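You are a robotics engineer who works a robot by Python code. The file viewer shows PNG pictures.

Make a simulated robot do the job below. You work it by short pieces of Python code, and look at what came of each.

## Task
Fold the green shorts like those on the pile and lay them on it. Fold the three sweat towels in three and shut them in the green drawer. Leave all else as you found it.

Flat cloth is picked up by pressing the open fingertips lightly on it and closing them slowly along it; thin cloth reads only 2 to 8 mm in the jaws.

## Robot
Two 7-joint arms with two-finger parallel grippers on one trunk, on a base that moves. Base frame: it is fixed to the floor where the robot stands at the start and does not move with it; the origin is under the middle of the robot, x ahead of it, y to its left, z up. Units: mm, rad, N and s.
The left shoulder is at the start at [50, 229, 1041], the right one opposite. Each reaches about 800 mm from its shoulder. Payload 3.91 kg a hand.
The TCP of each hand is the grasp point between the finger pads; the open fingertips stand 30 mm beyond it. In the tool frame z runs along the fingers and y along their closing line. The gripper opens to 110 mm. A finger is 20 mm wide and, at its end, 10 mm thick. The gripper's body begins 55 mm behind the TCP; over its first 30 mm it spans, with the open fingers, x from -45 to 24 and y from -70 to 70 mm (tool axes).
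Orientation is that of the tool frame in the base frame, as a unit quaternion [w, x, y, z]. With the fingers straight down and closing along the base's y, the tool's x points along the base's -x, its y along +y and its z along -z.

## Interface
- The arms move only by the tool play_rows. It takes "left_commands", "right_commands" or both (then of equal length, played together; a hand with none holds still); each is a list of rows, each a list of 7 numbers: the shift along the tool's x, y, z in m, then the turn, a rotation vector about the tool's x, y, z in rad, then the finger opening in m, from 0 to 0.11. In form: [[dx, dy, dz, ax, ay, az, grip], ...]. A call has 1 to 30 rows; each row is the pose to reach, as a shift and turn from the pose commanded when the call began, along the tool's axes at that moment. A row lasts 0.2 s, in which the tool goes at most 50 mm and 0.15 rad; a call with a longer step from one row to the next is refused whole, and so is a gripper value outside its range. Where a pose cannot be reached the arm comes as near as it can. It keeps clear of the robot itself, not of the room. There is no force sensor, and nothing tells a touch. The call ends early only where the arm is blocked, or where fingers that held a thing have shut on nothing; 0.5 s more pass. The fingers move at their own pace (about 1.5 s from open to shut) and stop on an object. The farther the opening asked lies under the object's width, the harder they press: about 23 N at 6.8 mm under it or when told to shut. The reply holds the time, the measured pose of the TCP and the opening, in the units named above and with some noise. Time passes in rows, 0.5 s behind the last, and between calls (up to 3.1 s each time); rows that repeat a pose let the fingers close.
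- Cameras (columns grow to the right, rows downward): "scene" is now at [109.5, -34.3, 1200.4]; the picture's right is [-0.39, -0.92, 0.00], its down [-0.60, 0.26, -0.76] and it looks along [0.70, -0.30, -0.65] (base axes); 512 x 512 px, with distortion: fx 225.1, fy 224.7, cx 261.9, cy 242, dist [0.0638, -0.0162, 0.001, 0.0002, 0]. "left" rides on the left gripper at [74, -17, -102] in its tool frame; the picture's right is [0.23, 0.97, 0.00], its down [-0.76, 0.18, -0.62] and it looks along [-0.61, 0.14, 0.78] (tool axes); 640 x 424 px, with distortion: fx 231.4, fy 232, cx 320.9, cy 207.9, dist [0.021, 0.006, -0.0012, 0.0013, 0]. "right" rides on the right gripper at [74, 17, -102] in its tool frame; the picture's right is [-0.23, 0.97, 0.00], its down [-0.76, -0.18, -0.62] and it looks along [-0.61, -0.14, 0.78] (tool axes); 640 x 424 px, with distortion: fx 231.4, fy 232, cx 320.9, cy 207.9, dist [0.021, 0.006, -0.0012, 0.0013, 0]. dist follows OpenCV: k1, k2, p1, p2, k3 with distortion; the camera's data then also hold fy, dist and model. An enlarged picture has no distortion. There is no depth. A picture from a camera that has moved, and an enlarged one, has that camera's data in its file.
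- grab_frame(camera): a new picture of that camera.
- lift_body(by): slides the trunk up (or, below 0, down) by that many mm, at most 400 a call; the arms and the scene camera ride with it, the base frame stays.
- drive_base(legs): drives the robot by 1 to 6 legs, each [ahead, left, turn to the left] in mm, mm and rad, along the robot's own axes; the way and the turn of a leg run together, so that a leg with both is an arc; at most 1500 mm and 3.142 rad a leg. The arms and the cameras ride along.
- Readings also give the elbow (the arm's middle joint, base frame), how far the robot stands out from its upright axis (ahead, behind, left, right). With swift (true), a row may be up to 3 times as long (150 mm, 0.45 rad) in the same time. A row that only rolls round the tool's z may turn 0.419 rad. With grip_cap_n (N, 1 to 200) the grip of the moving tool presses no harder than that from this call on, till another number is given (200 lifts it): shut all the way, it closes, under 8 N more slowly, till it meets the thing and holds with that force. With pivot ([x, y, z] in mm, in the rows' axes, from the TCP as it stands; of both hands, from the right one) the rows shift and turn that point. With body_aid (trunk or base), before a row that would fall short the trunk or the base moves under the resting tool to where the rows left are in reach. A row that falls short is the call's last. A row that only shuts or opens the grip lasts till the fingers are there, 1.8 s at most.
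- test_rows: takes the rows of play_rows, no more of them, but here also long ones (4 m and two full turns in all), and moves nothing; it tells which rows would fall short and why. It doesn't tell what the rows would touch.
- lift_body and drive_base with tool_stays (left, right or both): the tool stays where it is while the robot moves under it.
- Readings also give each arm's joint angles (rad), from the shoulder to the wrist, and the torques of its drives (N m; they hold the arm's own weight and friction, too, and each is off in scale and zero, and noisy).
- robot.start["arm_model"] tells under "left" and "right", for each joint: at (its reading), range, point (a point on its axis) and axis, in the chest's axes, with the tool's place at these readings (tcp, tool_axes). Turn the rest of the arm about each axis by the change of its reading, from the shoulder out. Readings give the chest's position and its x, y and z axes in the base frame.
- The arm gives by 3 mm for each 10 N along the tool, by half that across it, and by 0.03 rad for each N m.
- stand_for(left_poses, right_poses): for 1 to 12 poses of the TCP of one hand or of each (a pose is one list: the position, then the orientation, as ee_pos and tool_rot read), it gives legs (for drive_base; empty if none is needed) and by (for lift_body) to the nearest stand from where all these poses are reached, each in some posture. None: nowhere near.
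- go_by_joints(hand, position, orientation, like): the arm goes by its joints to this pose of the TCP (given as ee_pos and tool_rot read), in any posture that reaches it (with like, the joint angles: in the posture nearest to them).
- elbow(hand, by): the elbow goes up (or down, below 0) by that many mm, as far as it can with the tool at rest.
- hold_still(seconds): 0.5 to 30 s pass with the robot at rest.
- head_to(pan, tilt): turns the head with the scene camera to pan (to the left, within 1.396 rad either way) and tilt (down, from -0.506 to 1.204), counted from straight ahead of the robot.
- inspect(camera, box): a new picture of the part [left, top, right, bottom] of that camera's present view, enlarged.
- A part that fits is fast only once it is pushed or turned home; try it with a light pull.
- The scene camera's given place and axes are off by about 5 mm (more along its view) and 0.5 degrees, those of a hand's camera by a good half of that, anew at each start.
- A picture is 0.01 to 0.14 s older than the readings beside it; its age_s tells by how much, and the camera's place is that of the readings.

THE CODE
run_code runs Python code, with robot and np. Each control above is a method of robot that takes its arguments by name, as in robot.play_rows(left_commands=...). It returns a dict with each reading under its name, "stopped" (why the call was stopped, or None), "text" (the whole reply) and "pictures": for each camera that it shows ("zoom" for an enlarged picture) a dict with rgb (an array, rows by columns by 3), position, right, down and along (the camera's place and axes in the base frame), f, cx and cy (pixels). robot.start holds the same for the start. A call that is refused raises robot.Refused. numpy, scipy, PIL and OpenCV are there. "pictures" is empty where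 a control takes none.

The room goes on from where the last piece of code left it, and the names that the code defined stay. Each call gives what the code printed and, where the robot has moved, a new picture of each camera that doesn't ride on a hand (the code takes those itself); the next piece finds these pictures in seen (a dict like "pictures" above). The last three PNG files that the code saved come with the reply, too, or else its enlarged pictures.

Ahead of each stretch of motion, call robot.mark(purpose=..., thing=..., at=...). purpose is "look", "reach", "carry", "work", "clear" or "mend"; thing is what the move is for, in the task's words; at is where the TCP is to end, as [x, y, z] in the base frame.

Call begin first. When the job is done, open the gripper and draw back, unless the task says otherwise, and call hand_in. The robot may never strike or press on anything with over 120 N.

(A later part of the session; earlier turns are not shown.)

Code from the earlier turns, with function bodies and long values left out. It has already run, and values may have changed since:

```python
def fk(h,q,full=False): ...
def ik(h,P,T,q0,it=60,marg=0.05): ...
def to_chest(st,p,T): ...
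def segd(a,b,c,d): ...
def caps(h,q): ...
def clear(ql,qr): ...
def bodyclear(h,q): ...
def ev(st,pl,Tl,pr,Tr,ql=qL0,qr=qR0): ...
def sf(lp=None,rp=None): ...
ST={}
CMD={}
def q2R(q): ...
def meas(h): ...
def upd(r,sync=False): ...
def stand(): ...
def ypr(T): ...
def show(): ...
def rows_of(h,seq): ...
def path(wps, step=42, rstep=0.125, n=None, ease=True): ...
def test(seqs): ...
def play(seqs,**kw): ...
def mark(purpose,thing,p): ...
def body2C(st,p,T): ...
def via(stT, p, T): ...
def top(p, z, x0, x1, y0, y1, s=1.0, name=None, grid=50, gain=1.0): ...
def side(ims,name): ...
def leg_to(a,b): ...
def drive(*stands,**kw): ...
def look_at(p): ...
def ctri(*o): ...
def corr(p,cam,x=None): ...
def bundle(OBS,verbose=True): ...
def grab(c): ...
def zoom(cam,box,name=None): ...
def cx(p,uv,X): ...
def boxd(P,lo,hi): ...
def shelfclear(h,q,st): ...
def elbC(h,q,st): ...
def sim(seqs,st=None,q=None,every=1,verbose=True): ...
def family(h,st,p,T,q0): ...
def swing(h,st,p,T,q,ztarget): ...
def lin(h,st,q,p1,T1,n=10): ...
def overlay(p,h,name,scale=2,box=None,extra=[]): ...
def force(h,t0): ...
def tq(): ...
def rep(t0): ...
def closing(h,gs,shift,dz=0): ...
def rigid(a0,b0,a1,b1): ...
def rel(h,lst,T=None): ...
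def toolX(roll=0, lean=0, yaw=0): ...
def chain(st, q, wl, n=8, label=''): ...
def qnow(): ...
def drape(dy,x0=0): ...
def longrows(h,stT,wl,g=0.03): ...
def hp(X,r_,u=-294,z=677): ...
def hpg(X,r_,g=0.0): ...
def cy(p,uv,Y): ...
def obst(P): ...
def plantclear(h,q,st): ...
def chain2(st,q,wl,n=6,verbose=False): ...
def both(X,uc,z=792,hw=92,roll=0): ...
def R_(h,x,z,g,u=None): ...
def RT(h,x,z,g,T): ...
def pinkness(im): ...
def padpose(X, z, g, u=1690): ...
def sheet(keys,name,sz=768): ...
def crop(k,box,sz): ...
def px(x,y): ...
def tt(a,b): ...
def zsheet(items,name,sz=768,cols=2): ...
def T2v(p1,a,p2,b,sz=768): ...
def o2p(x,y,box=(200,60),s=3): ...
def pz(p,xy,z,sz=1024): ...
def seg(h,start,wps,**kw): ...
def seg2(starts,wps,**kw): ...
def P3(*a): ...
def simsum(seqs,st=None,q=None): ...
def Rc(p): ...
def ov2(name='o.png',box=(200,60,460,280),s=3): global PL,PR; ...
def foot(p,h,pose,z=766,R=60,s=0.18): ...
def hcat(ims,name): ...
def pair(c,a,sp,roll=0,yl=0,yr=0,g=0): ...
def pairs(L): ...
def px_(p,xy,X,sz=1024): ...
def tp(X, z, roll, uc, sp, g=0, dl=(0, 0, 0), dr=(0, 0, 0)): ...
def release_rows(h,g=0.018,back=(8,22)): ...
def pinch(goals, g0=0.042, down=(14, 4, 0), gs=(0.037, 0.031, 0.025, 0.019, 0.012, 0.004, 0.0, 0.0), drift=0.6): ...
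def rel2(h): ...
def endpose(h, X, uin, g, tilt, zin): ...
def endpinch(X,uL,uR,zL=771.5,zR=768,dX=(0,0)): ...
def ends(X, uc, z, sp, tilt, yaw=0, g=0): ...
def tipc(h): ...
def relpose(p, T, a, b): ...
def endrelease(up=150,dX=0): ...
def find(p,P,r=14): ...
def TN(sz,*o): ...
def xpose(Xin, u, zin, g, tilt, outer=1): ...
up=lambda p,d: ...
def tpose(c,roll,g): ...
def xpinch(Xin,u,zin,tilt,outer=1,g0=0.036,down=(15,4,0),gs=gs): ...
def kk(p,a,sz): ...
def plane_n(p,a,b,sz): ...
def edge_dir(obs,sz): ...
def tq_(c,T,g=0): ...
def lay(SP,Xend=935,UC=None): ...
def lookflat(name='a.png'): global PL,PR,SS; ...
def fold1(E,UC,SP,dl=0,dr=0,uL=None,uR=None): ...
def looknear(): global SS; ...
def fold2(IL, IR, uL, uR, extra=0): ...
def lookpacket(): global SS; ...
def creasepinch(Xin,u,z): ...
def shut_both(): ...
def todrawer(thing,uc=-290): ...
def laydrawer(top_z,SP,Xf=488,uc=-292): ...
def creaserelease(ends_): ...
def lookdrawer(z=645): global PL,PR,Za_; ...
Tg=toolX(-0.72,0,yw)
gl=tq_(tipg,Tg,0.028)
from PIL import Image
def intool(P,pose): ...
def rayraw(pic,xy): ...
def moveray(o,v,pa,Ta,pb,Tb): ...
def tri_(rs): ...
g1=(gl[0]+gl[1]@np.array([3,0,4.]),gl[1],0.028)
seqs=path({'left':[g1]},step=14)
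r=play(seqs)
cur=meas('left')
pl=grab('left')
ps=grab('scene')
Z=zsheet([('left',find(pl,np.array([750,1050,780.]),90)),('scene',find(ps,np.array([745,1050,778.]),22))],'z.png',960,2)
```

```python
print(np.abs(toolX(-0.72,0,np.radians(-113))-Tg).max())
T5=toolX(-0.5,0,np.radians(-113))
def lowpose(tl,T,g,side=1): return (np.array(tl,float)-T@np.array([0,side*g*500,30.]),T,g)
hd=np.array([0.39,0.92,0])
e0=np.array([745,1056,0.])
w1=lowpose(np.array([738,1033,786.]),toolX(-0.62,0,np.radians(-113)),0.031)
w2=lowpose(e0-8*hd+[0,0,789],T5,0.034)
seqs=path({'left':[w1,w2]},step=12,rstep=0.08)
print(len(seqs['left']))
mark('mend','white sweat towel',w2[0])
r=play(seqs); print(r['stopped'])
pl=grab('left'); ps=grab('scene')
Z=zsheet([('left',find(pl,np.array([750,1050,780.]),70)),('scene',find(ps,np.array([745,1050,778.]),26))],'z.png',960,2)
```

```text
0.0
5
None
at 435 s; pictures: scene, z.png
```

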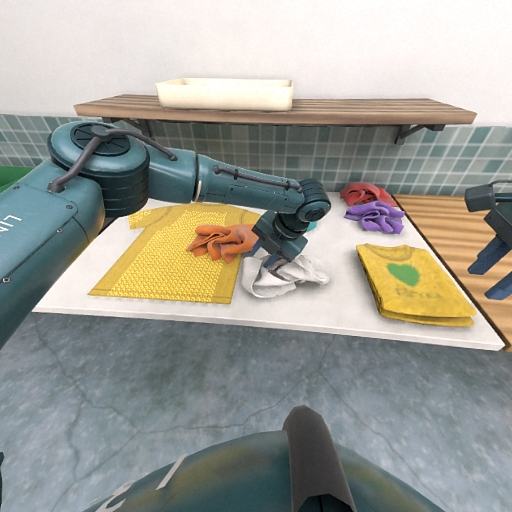

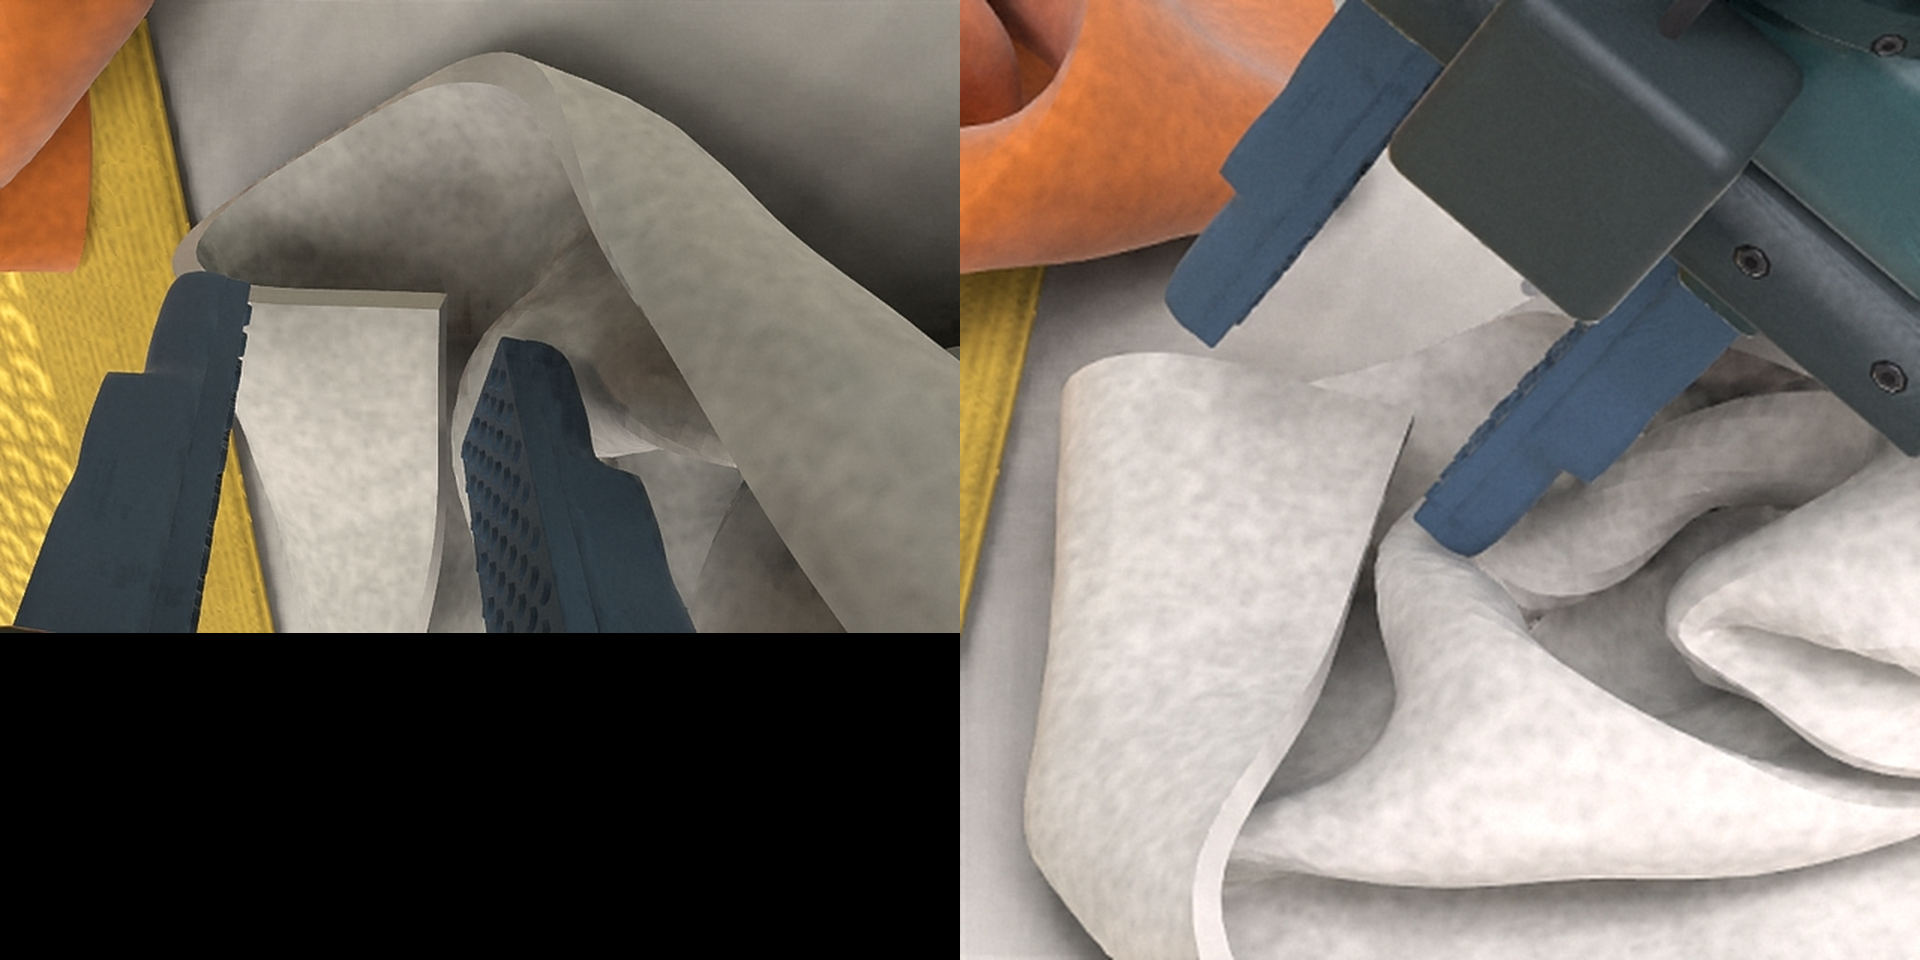

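```python
cur=meas('left'); print(ST['left_opening'])
Pt=TN(960,(Z[0],(463,447)),(Z[1],(454,517))); print('tip',Pt,intool(Pt[0],cur))
true=cur[0]+cur[1]@np.array([-9,ST['left_opening']/2 if ST['left_opening']>1 else ST['left_opening']*500,30]); bias=true-Pt[0]; print(bias)
for nm,a,b in [('corner',(443,301),(452,420)),('bend',(175,262),(102,385)),('edge',(432,585),(372,650)),('ridge',(455,440),(422,548))]:
    P_=TN(960,(Z[0],a),(Z[1],b)); print(nm,P_[0]+bias,P_[1], intool(P_[0]+bias,cur))
```

```text
33.8
tip (array([ 731.16, 1053.62,  784.81]), [0.5, 0.5]) [-11.88  19.05  34.  ]
[ 2.63 -1.17  4.54]
corner [ 755.9  1054.91  786.36] [0.5, 0.5] [10.35  8.74 37.92]
bend [ 761.12 1105.75  783.37] [0.5, 0.5] [ -4.85 -32.61  64.  ]
edge [ 707.79 1060.54  789.67] [0.7, 0.7] [-36.09  19.19  28.36]
ridge [ 732.44 1056.44  784.17] [0.8, 0.8] [-11.82  16.64  36.06]
at 435 s; pictures: none, as the robot has not moved
```

```python
e1_=e0+4*T5[:,0]
wA=lowpose(e1_-3*hd+[0,0,778],T5,0.034)
wB=lowpose(e1_+14*hd+[0,0,778.5],T5,0.027)
seqs=path({'left':[wA,wB]},step=9,rstep=0.08)
print(len(seqs['left']))
mark('reach','white sweat towel',wB[0])
r=play(seqs); print(r['stopped'])
pl=grab('left'); ps=grab('scene')
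Z=zsheet([('left',find(pl,np.array([750,1060,780.]),70)),('scene',find(ps,np.array([745,1060,778.]),26))],'z.png',960,2)
```

```text
5
None
at 437 s; pictures: scene, z.png
```

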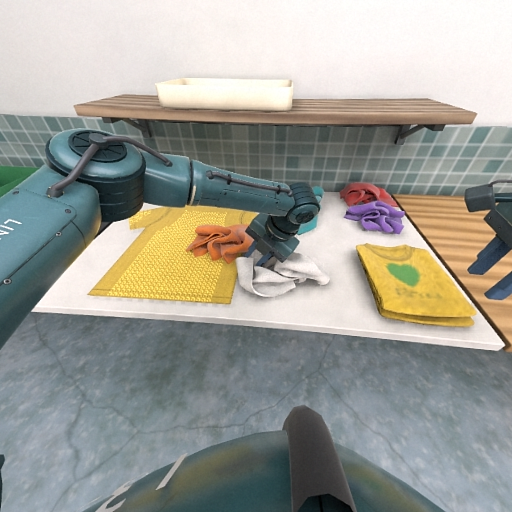

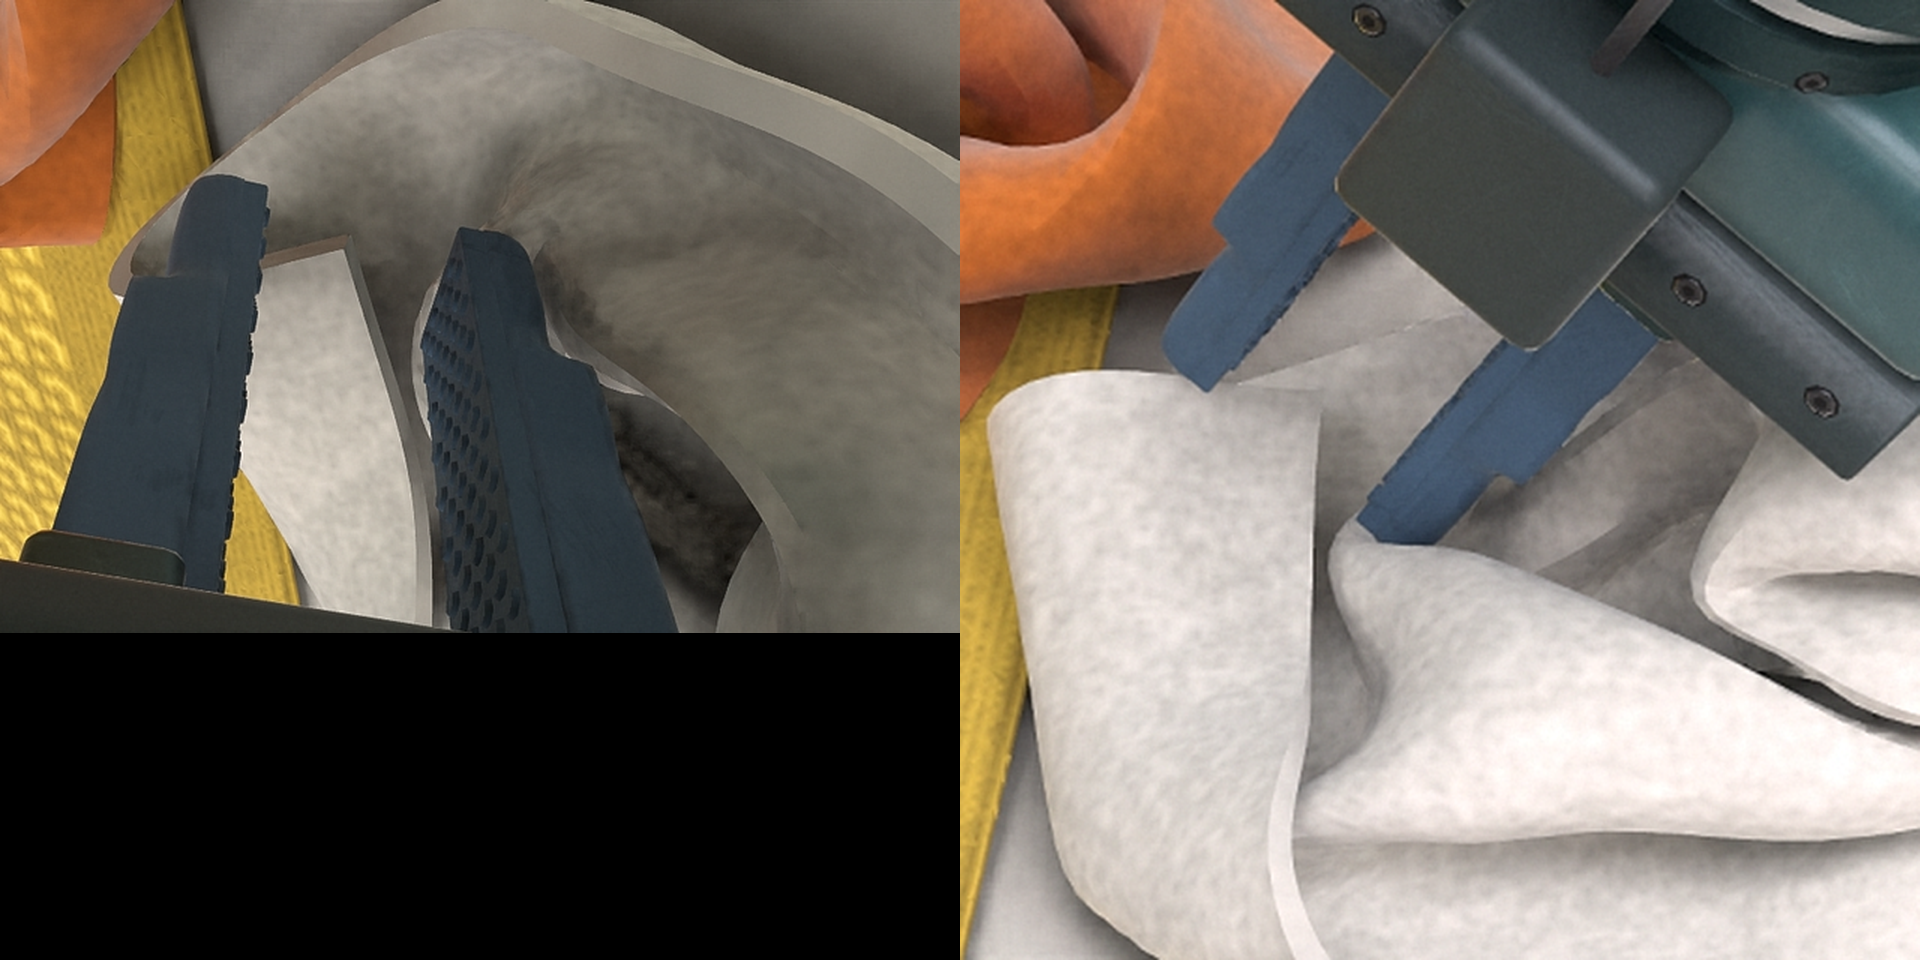

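```python
pl=grab('left'); ps=grab('scene'); pr=grab('right')
Z=zsheet([('scene',(228,215,348,335)),('left',(250,40,640,424))],'z.png',980,2)
```

```text
at 437 s; pictures: z.png
```

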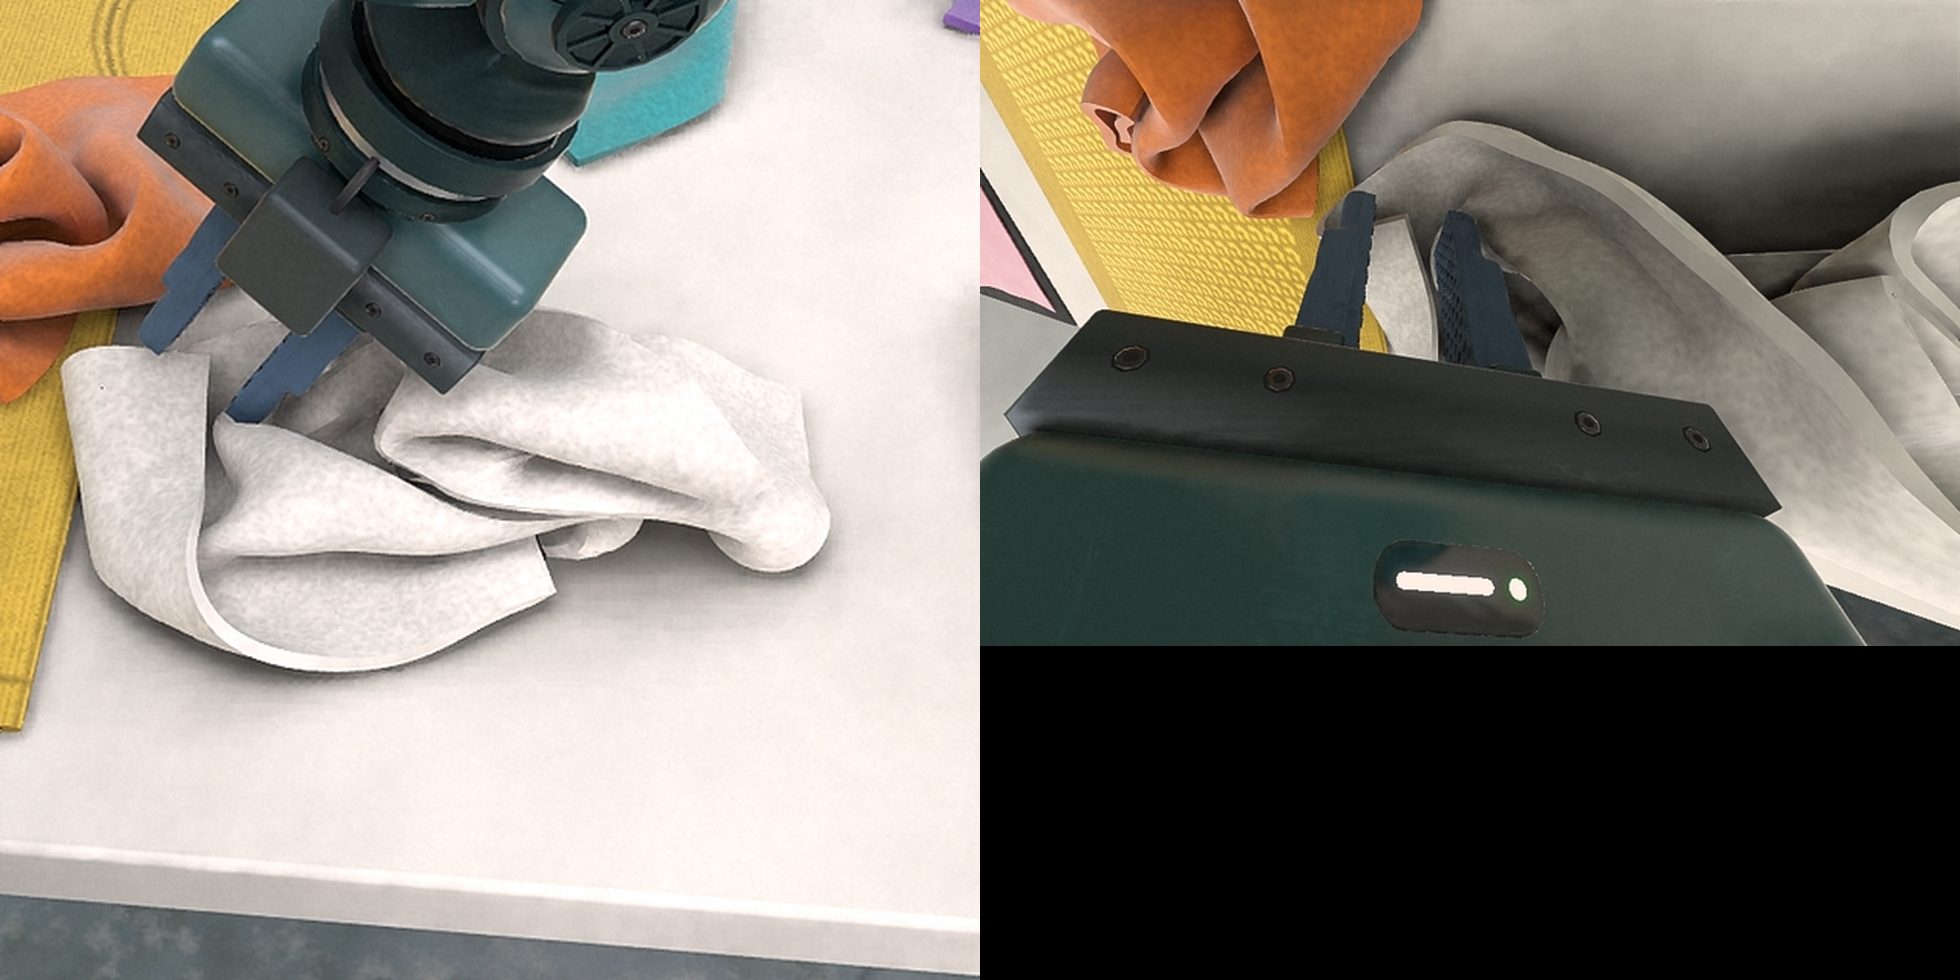

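```python
def onz(pic,xy,z,sz=None):
    s=pic['rgb'].shape[1]/sz if sz else 1
    o,v=rayraw(pic,((xy[0]+0.5)*s-0.5,(xy[1]+0.5)*s-0.5))
    return o+v*(z-o[2])/v[2]
for xy in [(556,593),(536,537),(480,628),(420,655),(520,538),(440,553)]:
    print(xy,onz(Z[0],xy,765,980))
Q=onz(Z[0],(556,593),765,980); eq=onz(Z[0],(480,628),765,980)-Q; eq/=np.linalg.norm(eq)
yawQ=np.arctan2(-eq[0],eq[1]); print(Q,eq,np.degrees(yawQ))
TQ=toolX(0.08,0,yawQ)
print(toolX(0,-1.06,0), TQ)
hq=np.array([eq[1],-eq[0],0])
tipQ=Q+14*eq+8*hq
cur=CMD['left'] if isinstance(CMD['left'],tuple) else meas('left')
pL,TL=meas('left')
wl=[(pL+np.array([-6,-12,30.]),TL,0.028),tq_((700,1075,880),toolX(-0.3,0,np.radians(-85)),0.03),tq_((600,1150,900),toolX(0,-0.5,np.radians(-20)),0.03),tq_((550,1150,890),toolX(0,-0.9,0),0.03)]
wr=[tq_((612,740,905),toolX(0.1,0,0.05),0.03),tq_((630,830,880),toolX(0.1,0,yawQ*0.4),0.03),tq_((660,950,840),toolX(0.08,0,yawQ*0.9),0.03),tq_((tipQ[0]-4,tipQ[1]-2,800),TQ,0.028)]
seqs=path({'left':wl,'right':wr})
print(len(seqs['left'])); print(simsum(seqs)); print(test(seqs)['text'][:200])
```

```text
(556, 593) [688.29 970.24 765.  ]
(536, 537) [709.33 975.85 765.  ]
(480, 628) [673.28 992.05 765.  ]
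(420, 655) [ 662.03 1008.71  765.  ]
(520, 538) [708.46 980.63 765.  ]
(440, 553) [ 700.19 1004.31  765.  ]
[688.29 970.24 765.  ] [-0.57  0.82  0.  ] 34.55220742379906
[[-0.    1.    0.  ]
 [ 0.49  0.   -0.87]
 [-0.87 -0.   -0.49]] [[-0.57  0.82  0.07]
 [ 0.82  0.57  0.05]
 [-0.    0.08 -1.  ]]
22
{'err': 0, 'arms': 61, 'shL': 164, 'shR': 257, 'bL': 188, 'bR': 217} qL [1.75, 1.45, -1.75, 2.26, 2.29, -0.93, -0.98] qR [1.76, 0.26, -1.83, 1.57, -1.44, 1.3, -0.92] elb [ 335.25 1532.75 1032.07] [ 554.54  702.19 1077.1 ]
{'left': array([ 1.75,  1.45, -1.75,  2.26,  2.29, -0.93, -0.98]), 'right': array([ 1.76,  0.26, -1.83,  1.57, -1.44,  1.3 , -0.92])}
every row is in reach
every row is in reach
at 437 s; pictures: scene
```

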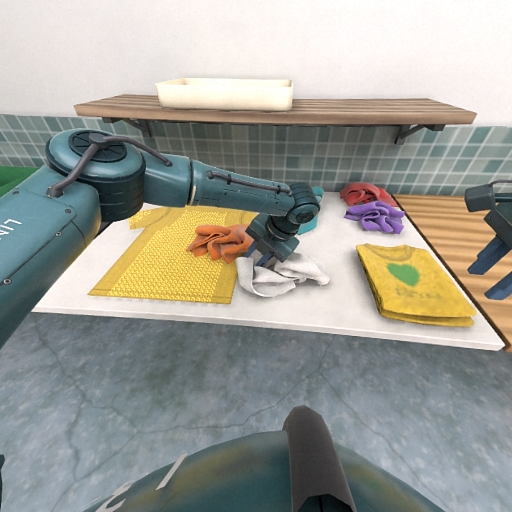

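```python
yawQ=np.radians(20); eq=np.array([-np.sin(yawQ),np.cos(yawQ),0]); hq=np.array([eq[1],-eq[0],0])
TQ=toolX(0.12,0,yawQ); tipQ=Q+14*eq+6*hq
wr=[tq_((612,740,905),toolX(0.1,0,0.05),0.03),tq_((630,830,880),toolX(0.1,0,yawQ*0.4),0.03),tq_((660,950,840),toolX(0.1,0,yawQ*0.9),0.03),tq_((tipQ[0]-5,tipQ[1]-2,800),TQ,0.028)]
seqs=path({'left':wl,'right':wr})
mark('reach','white sweat towel',wr[-1][0])
r=play(seqs); print(r['stopped'])
pl=grab('left'); ps=grab('scene'); pr=grab('right')
Z=zsheet([('right',find(pr,np.array([690,985,768.]),70)),('scene',find(ps,np.array([690,985,775.]),30)),('left',find(pl,np.array([690,985,768.]),40)),('scene',(228,215,348,335))],'z.png',900,2)
```

```text
None
at 442 s; pictures: scene, z.png
```

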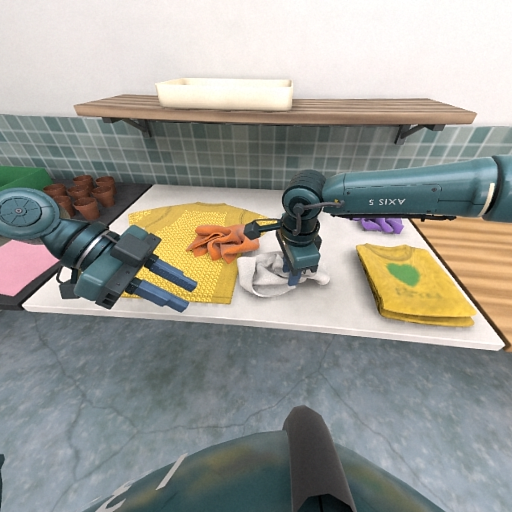

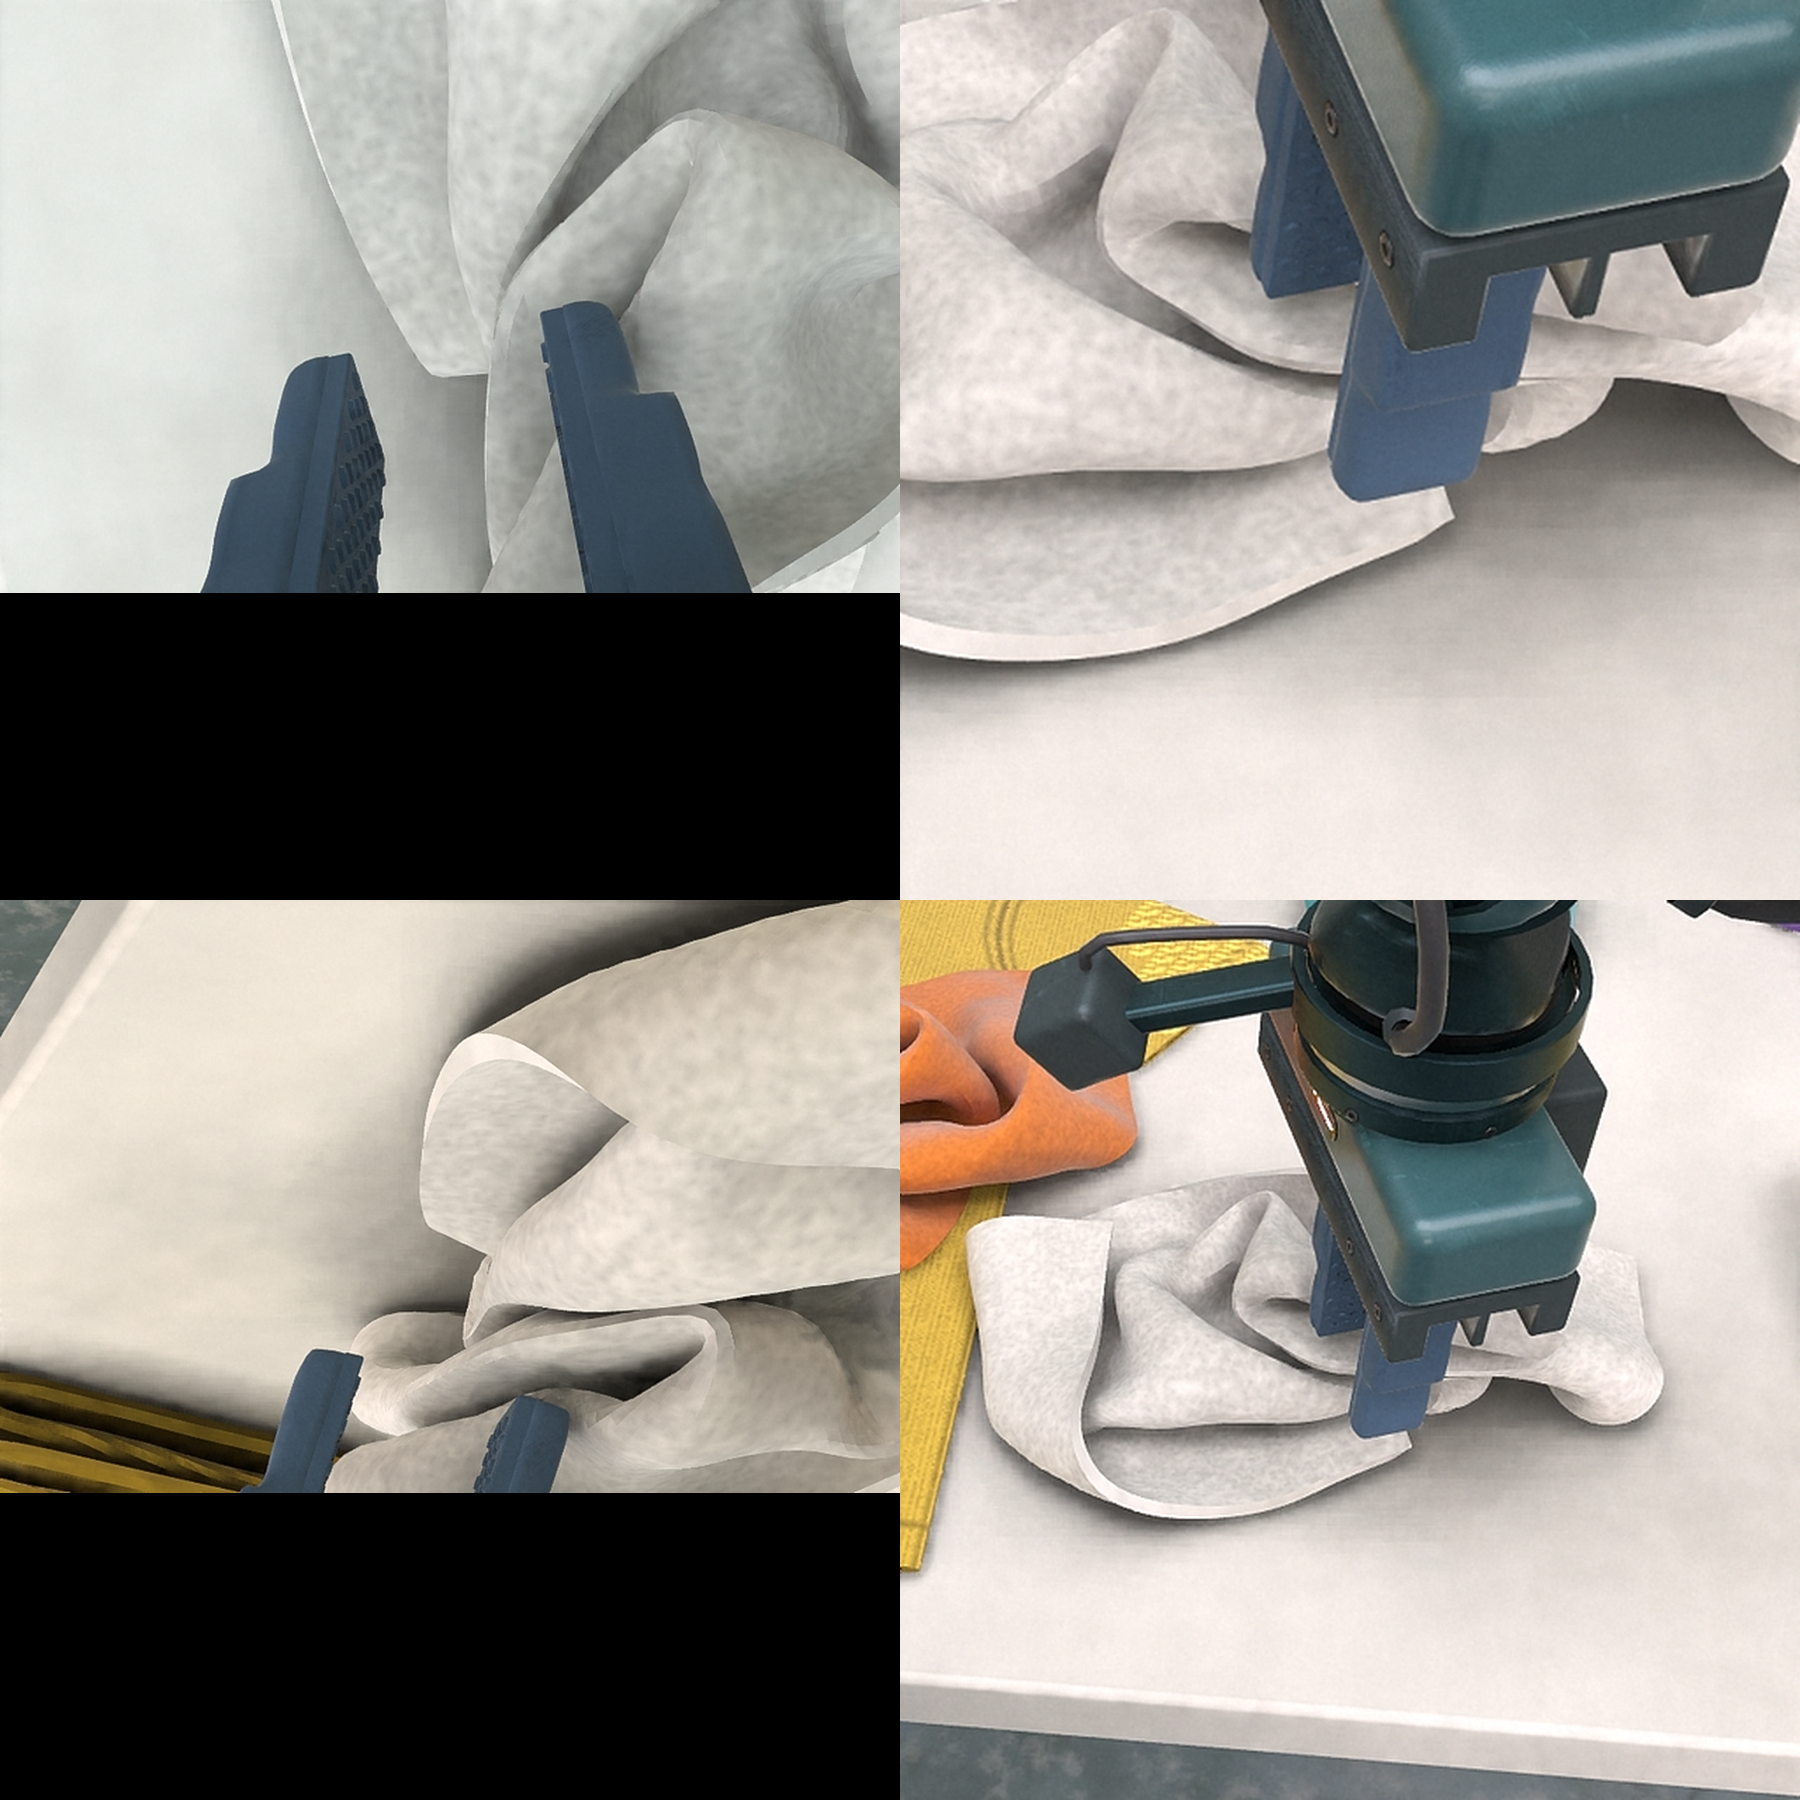

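```python
cur=meas('right')
Qm=TN(900,(Z[0],(433,375)),(Z[1],(552,516)),(Z[2],(428,324))); print(Qm,intool(Qm[0],cur))
print(TN(900,(Z[0],(433,375)),(Z[2],(428,324))),TN(900,(Z[0],(433,375)),(Z[1],(552,516))))
Pt=TN(900,(Z[0],(351,354)),(Z[1],(432,468))); print('tip',Pt,intool(Pt[0],cur))
# edge points by epipolar search
def curve_match(picA,ptsA,picB,ptsB,sz):
    sA=picA['rgb'].shape[1]/sz; sB=picB['rgb'].shape[1]/sz
    B=np.array(ptsB,float); t=np.linspace(0,len(B)-1,200)
    Bi=np.stack([np.interp(t,np.arange(len(B)),B[:,0]),np.interp(t,np.arange(len(B)),B[:,1])],1)
    out=[]
    for a in ptsA:
        ra=rayraw(picA,((a[0]+.5)*sA-.5,(a[1]+.5)*sA-.5))
        best=min((tri_([ra,rayraw(picB,((b[0]+.5)*sB-.5,(b[1]+.5)*sB-.5))]) for b in Bi),key=lambda r:np.linalg.norm(np.cross(r[0]-ra[0],ra[1])))
        out.append(best)
    return out
for r_ in curve_match(Z[0],[(400,325),(362,260),(330,185),(300,100),(280,20)],Z[1],[(552,518),(520,540),(440,575),(370,607),(300,635),(200,652),(100,655),(0,640)],900): print('edge',r_)
for r_ in curve_match(Z[0],[(487,420),(492,340),(505,285),(530,252)],Z[1],[(800,382),(700,378),(620,378),(440,372),(370,355),(300,320),(230,275),(205,230)],900): print('over',r_)
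for r_ in curve_match(Z[0],[(470,315),(455,250),(448,150)],Z[1],[(432,450),(380,466),(300,468),(200,470),(100,478),(0,482)],900): print('inner',r_)
```

```text
(array([689.33, 969.68, 766.13]), [1.6, 2.1, 2.7]) [-14.96  -4.35  64.24]
(array([690.01, 969.7 , 767.23]), [1.9, 1.9]) (array([687.92, 969.26, 765.82]), [1.2, 1.2])
tip (array([668.87, 989.3 , 797.9 ]), [2.4, 2.4]) [ 10.36 -12.97  31.13]
edge (array([681.41, 977.26, 764.35]), [0.0, 0.0])
edge (array([673.41, 989.31, 764.41]), [0.0, 0.0])
edge (array([ 667.17, 1001.33,  762.17]), [0.1, 0.1])
edge (array([ 661.58, 1014.47,  761.15]), [0.0, 0.0])
edge (array([ 658.06, 1026.14,  761.46]), [0.1, 0.1])
over (array([694.93, 971.75, 789.45]), [0.0, 0.0])
over (array([693.2 , 987.4 , 790.59]), [0.2, 0.2])
over (array([693.76, 997.  , 791.46]), [0.0, 0.0])
over (array([ 697.52, 1001.57,  788.84]), [0.0, 0.0])
inner (array([690.52, 988.04, 777.35]), [2.4, 2.4])
inner (array([688.26, 995.81, 774.24]), [0.0, 0.0])
inner (array([ 684.96, 1012.18,  774.68]), [0.1, 0.1])
at 442 s; pictures: none, as the robot has not moved
```

```python
def ypose(pin,g,tilt,yaw,lean=0):
    # inner pad's tip edge at pin; inner = +y of the tool; the outer finger is lower by tilt
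    T=toolX(tilt,lean,yaw); return (np.array(pin,float)-T[:,1]*g*500-30*T[:,2],T,g)
psi=np.radians(33); eq=np.array([-np.sin(psi),np.cos(psi),0]); hq=np.array([eq[1],-eq[0],0])
eP=np.array([676.5,984.7,0.])
z_=lambda z:np.array([0,0,z])
wr=[ypose(eP+0*hq+z_(790),0.025,0.2,psi),ypose(eP+3*hq+z_(774),0.024,0.2,psi),ypose(eP+11*hq+z_(767),0.024,0.15,psi),ypose(eP+14*hq+z_(760.5),0.024,0.11,psi)]
seqs=path({'right':wr},step=11,rstep=0.08); print(len(seqs['right']))
mark('reach','white sweat towel',wr[-1][0])
r=play(seqs); print(r['stopped'])
pl=grab('left'); ps=grab('scene'); pr=grab('right')
Z=zsheet([('right',find(pr,np.array([682,985,768.]),60)),('left',find(pl,np.array([682,985,768.]),35))],'z.png',900,2)
```

```text
8
None
at 444 s; pictures: scene, z.png
```

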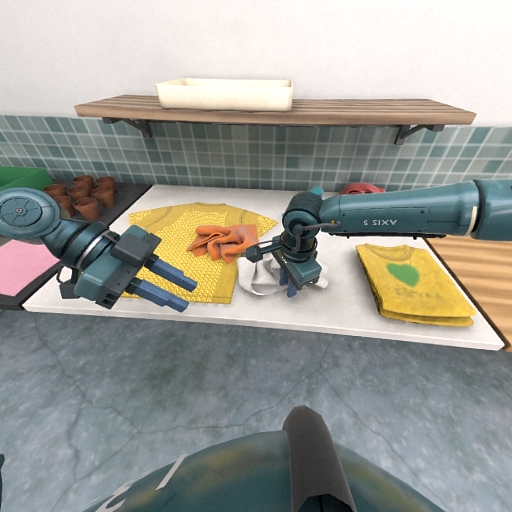

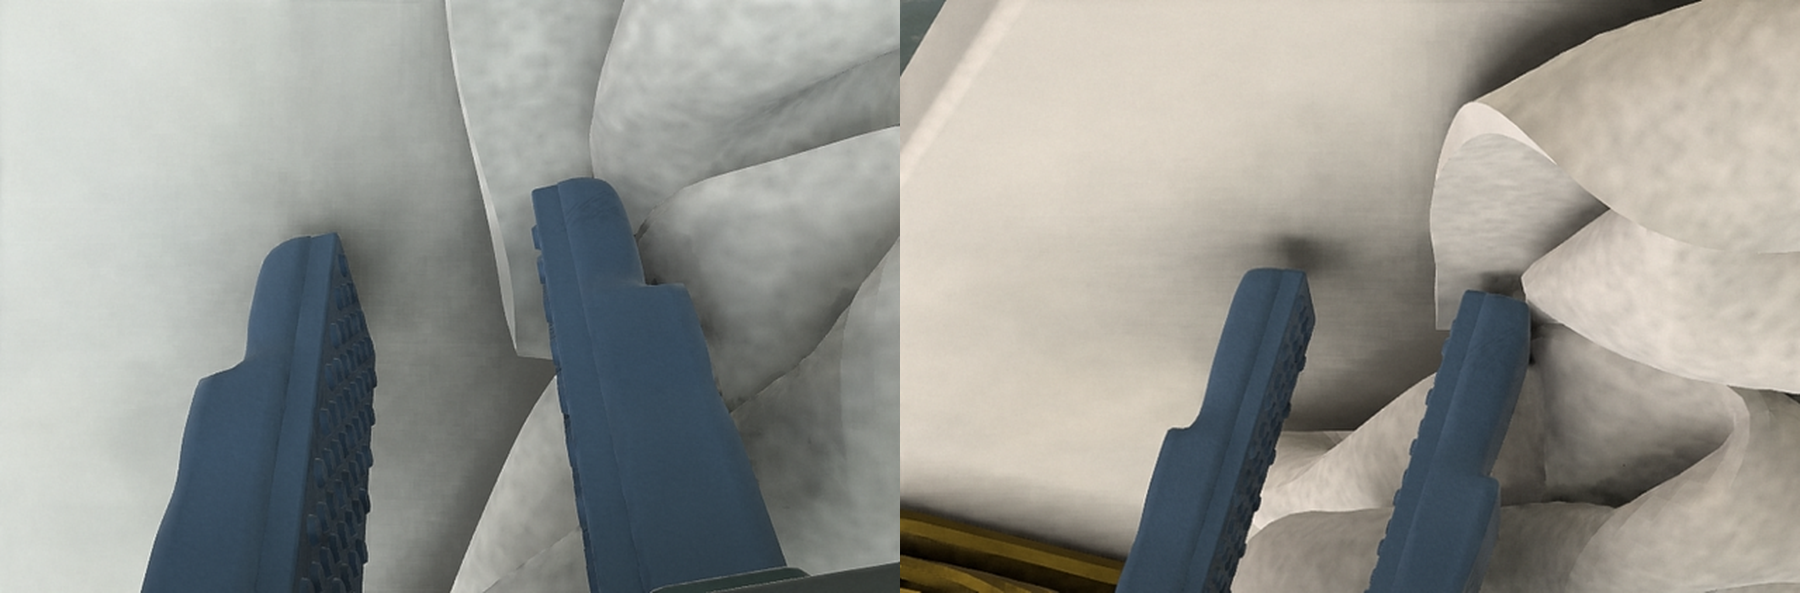

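```python
cur=meas('right'); print(cur[0],CMD['right'][0],ST['right_opening'])
for nm,a,b in [('corner',(518,354),(538,327)),('outer tip',(336,233),(404,271)),('inner tip',(533,190),(565,291)),('outer tip2',(375,355),(415,315))]:
    P_=TN(900,(Z[0],a),(Z[1],b)); print(nm,P_, intool(P_[0],cur))
for r_ in curve_match(Z[0],[(505,280),(490,210),(470,140),(455,70),(447,5)],Z[1],[(537,328),(536,270),(531,215),(535,175),(545,135),(570,104)],900): print('edge',r_,intool(r_[0],cur))
Z2=zsheet([('right',find(pr,np.array([682,985,768.]),110)),('left',find(pl,np.array([682,985,763.]),18)),('scene',find(ps,np.array([682,985,763.]),20)),('scene',(228,215,348,335))],'z.png',900,2)
```

```text
[676.16 984.59 794.5 ] [675.48 984.04 789.  ] 23.7
corner (array([697.56, 979.35, 766.5 ]), [2.9, 2.9]) [-15.91  11.63  29.68]
outer tip (array([666.86, 990.93, 768.51]), [2.7, 2.7]) [10.48 -7.45 25.23]
inner tip (array([ 688.03, 1004.35,  771.29]), [2.7, 2.7]) [10.23 17.77 25.49]
outer tip2 (array([677.48, 974.69, 767.8 ]), [2.7, 2.7]) [-8.92 -7.45 26.03]
edge (array([705.14, 968.57, 721.53]), [0.0, 0.0]) [-28.89   6.72  74.44]
edge (array([692.32, 986.59, 737.75]), [0.1, 0.1]) [-6.86  7.72 58.13]
edge (array([684.45, 998.99, 744.84]), [1.4, 1.4]) [ 7.79  8.71 51.05]
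edge (array([ 678.07, 1009.66,  750.94]), [2.2, 2.2]) [20.19  9.89 45.  ]
edge (array([ 673.3 , 1018.31,  755.84]), [2.5, 2.5]) [30.02 11.18 40.18]
at 444 s; pictures: z.png
```

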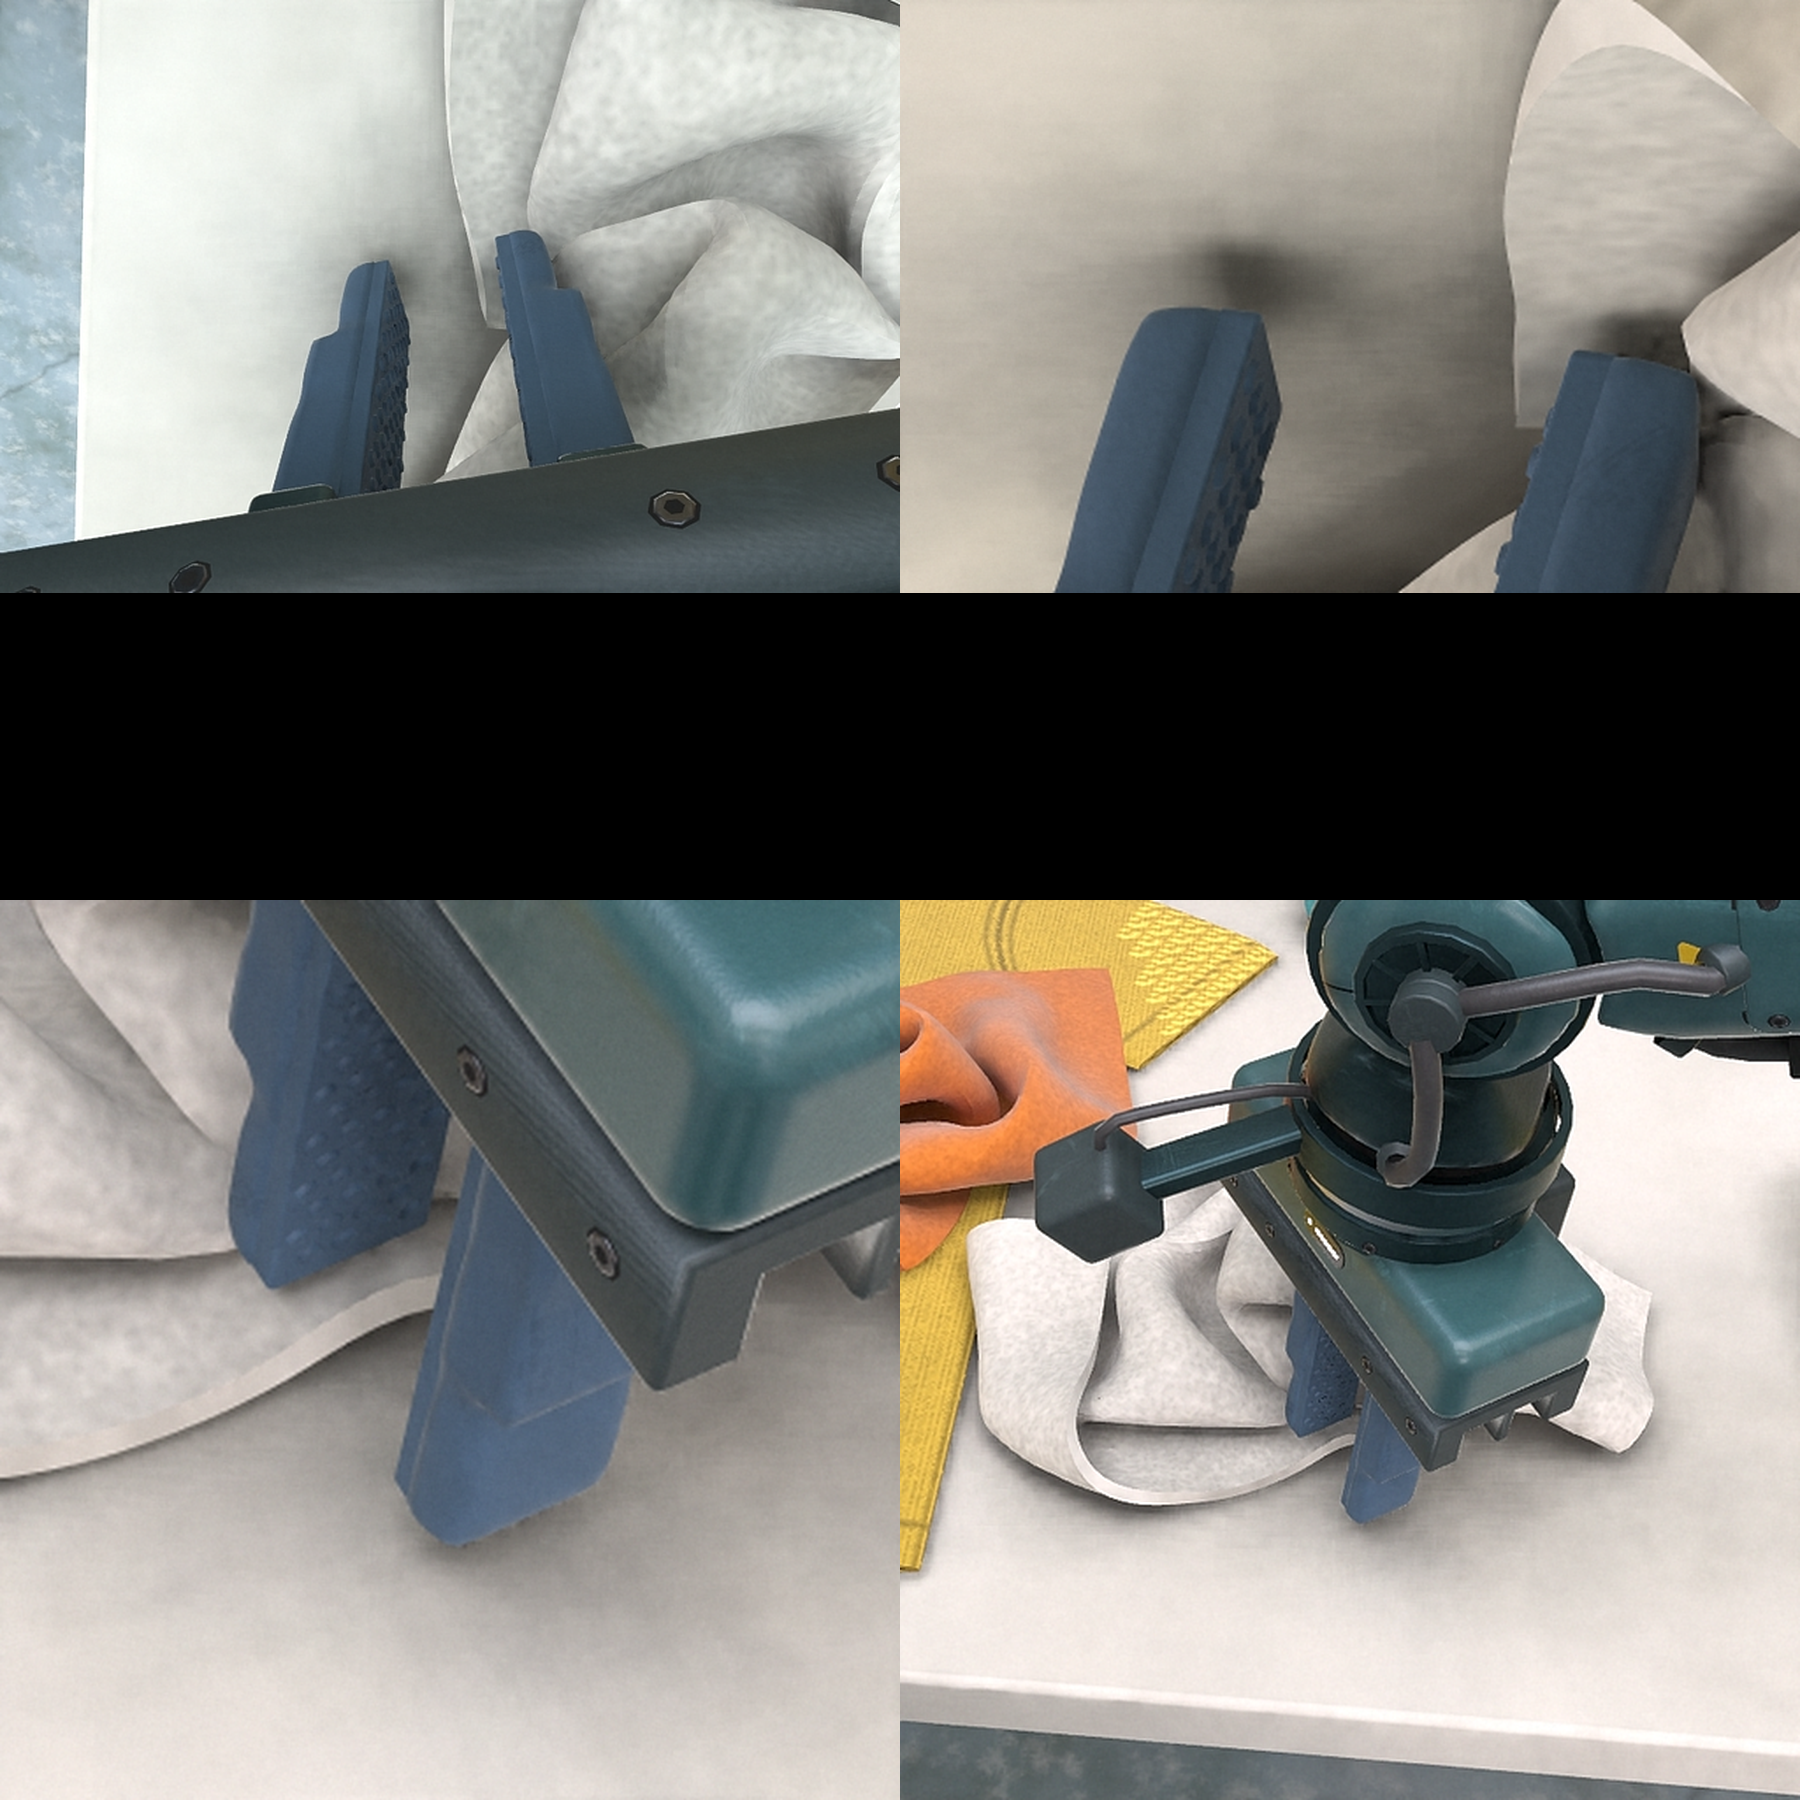

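```python
E_=curve_match(Z2[0],[(478,280),(462,220),(450,160),(445,90),(445,20)],Z2[3],[(455,537),(420,550),(380,575),(330,595),(280,603),(240,600),(200,585)],900)
for r_ in E_: print('edge',r_,intool(r_[0],cur))
F_=curve_match(Z2[0],[(528,205),(540,160),(556,100),(572,45),(582,3)],Z2[3],[(386,525),(340,527),(280,526),(230,524),(190,522)],900)
for r_ in F_: print('fold',r_,intool(r_[0],cur))
for xy in [(490,327),(462,220),(450,160),(445,90),(445,20)]: print(onz(Z2[0],xy,763,900))
for xy in [(528,205),(540,160),(556,100),(572,45),(582,3)]: print(onz(Z2[0],xy,773,900))
im=top(pr,764,630,760,950,1100,s=0.17); hcat([im],'a.png')
```

```text
edge (array([687.4 , 989.95, 765.93]), [0.0, 0.0]) [-1.49  8.83 29.85]
edge (array([ 677.99, 1003.24,  766.03]), [0.1, 0.1]) [14.78  8.18 29.61]
edge (array([ 671.4 , 1014.21,  762.98]), [0.0, 0.0]) [27.58  8.24 32.63]
edge (array([ 665.89, 1026.91,  760.54]), [0.1, 0.1]) [41.25 10.21 35.28]
edge (array([ 661.32, 1038.88,  761.7 ]), [0.0, 0.0]) [53.77 13.01 34.4 ]
fold (array([ 691.44, 1010.86,  765.8 ]), [0.0, 0.0]) [13.87 23.46 31.7 ]
fold (array([ 689.52, 1021.08,  766.21]), [0.0, 0.0]) [23.49 27.44 31.73]
fold (array([ 686.81, 1033.48,  767.95]), [0.0, 0.0]) [35.36 32.08 30.49]
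fold (array([ 684.88, 1043.61,  769.29]), [0.1, 0.1]) [44.91 36.11 29.58]
fold (array([ 682.76, 1050.46,  771.38]), [0.0, 0.0]) [51.8  38.29 27.72]
[696.76 976.72 763.  ]
[ 678.94 1002.11  763.  ]
[ 671.4  1014.22  763.  ]
[ 665.43 1027.23  763.  ]
[ 661.1  1039.01  763.  ]
[ 688.62 1012.92  773.  ]
[ 686.98 1022.47  773.  ]
[ 685.   1034.04  773.  ]
[ 683.59 1043.72  773.  ]
[ 682.21 1050.4   773.  ]
at 444 s; pictures: a.png
```

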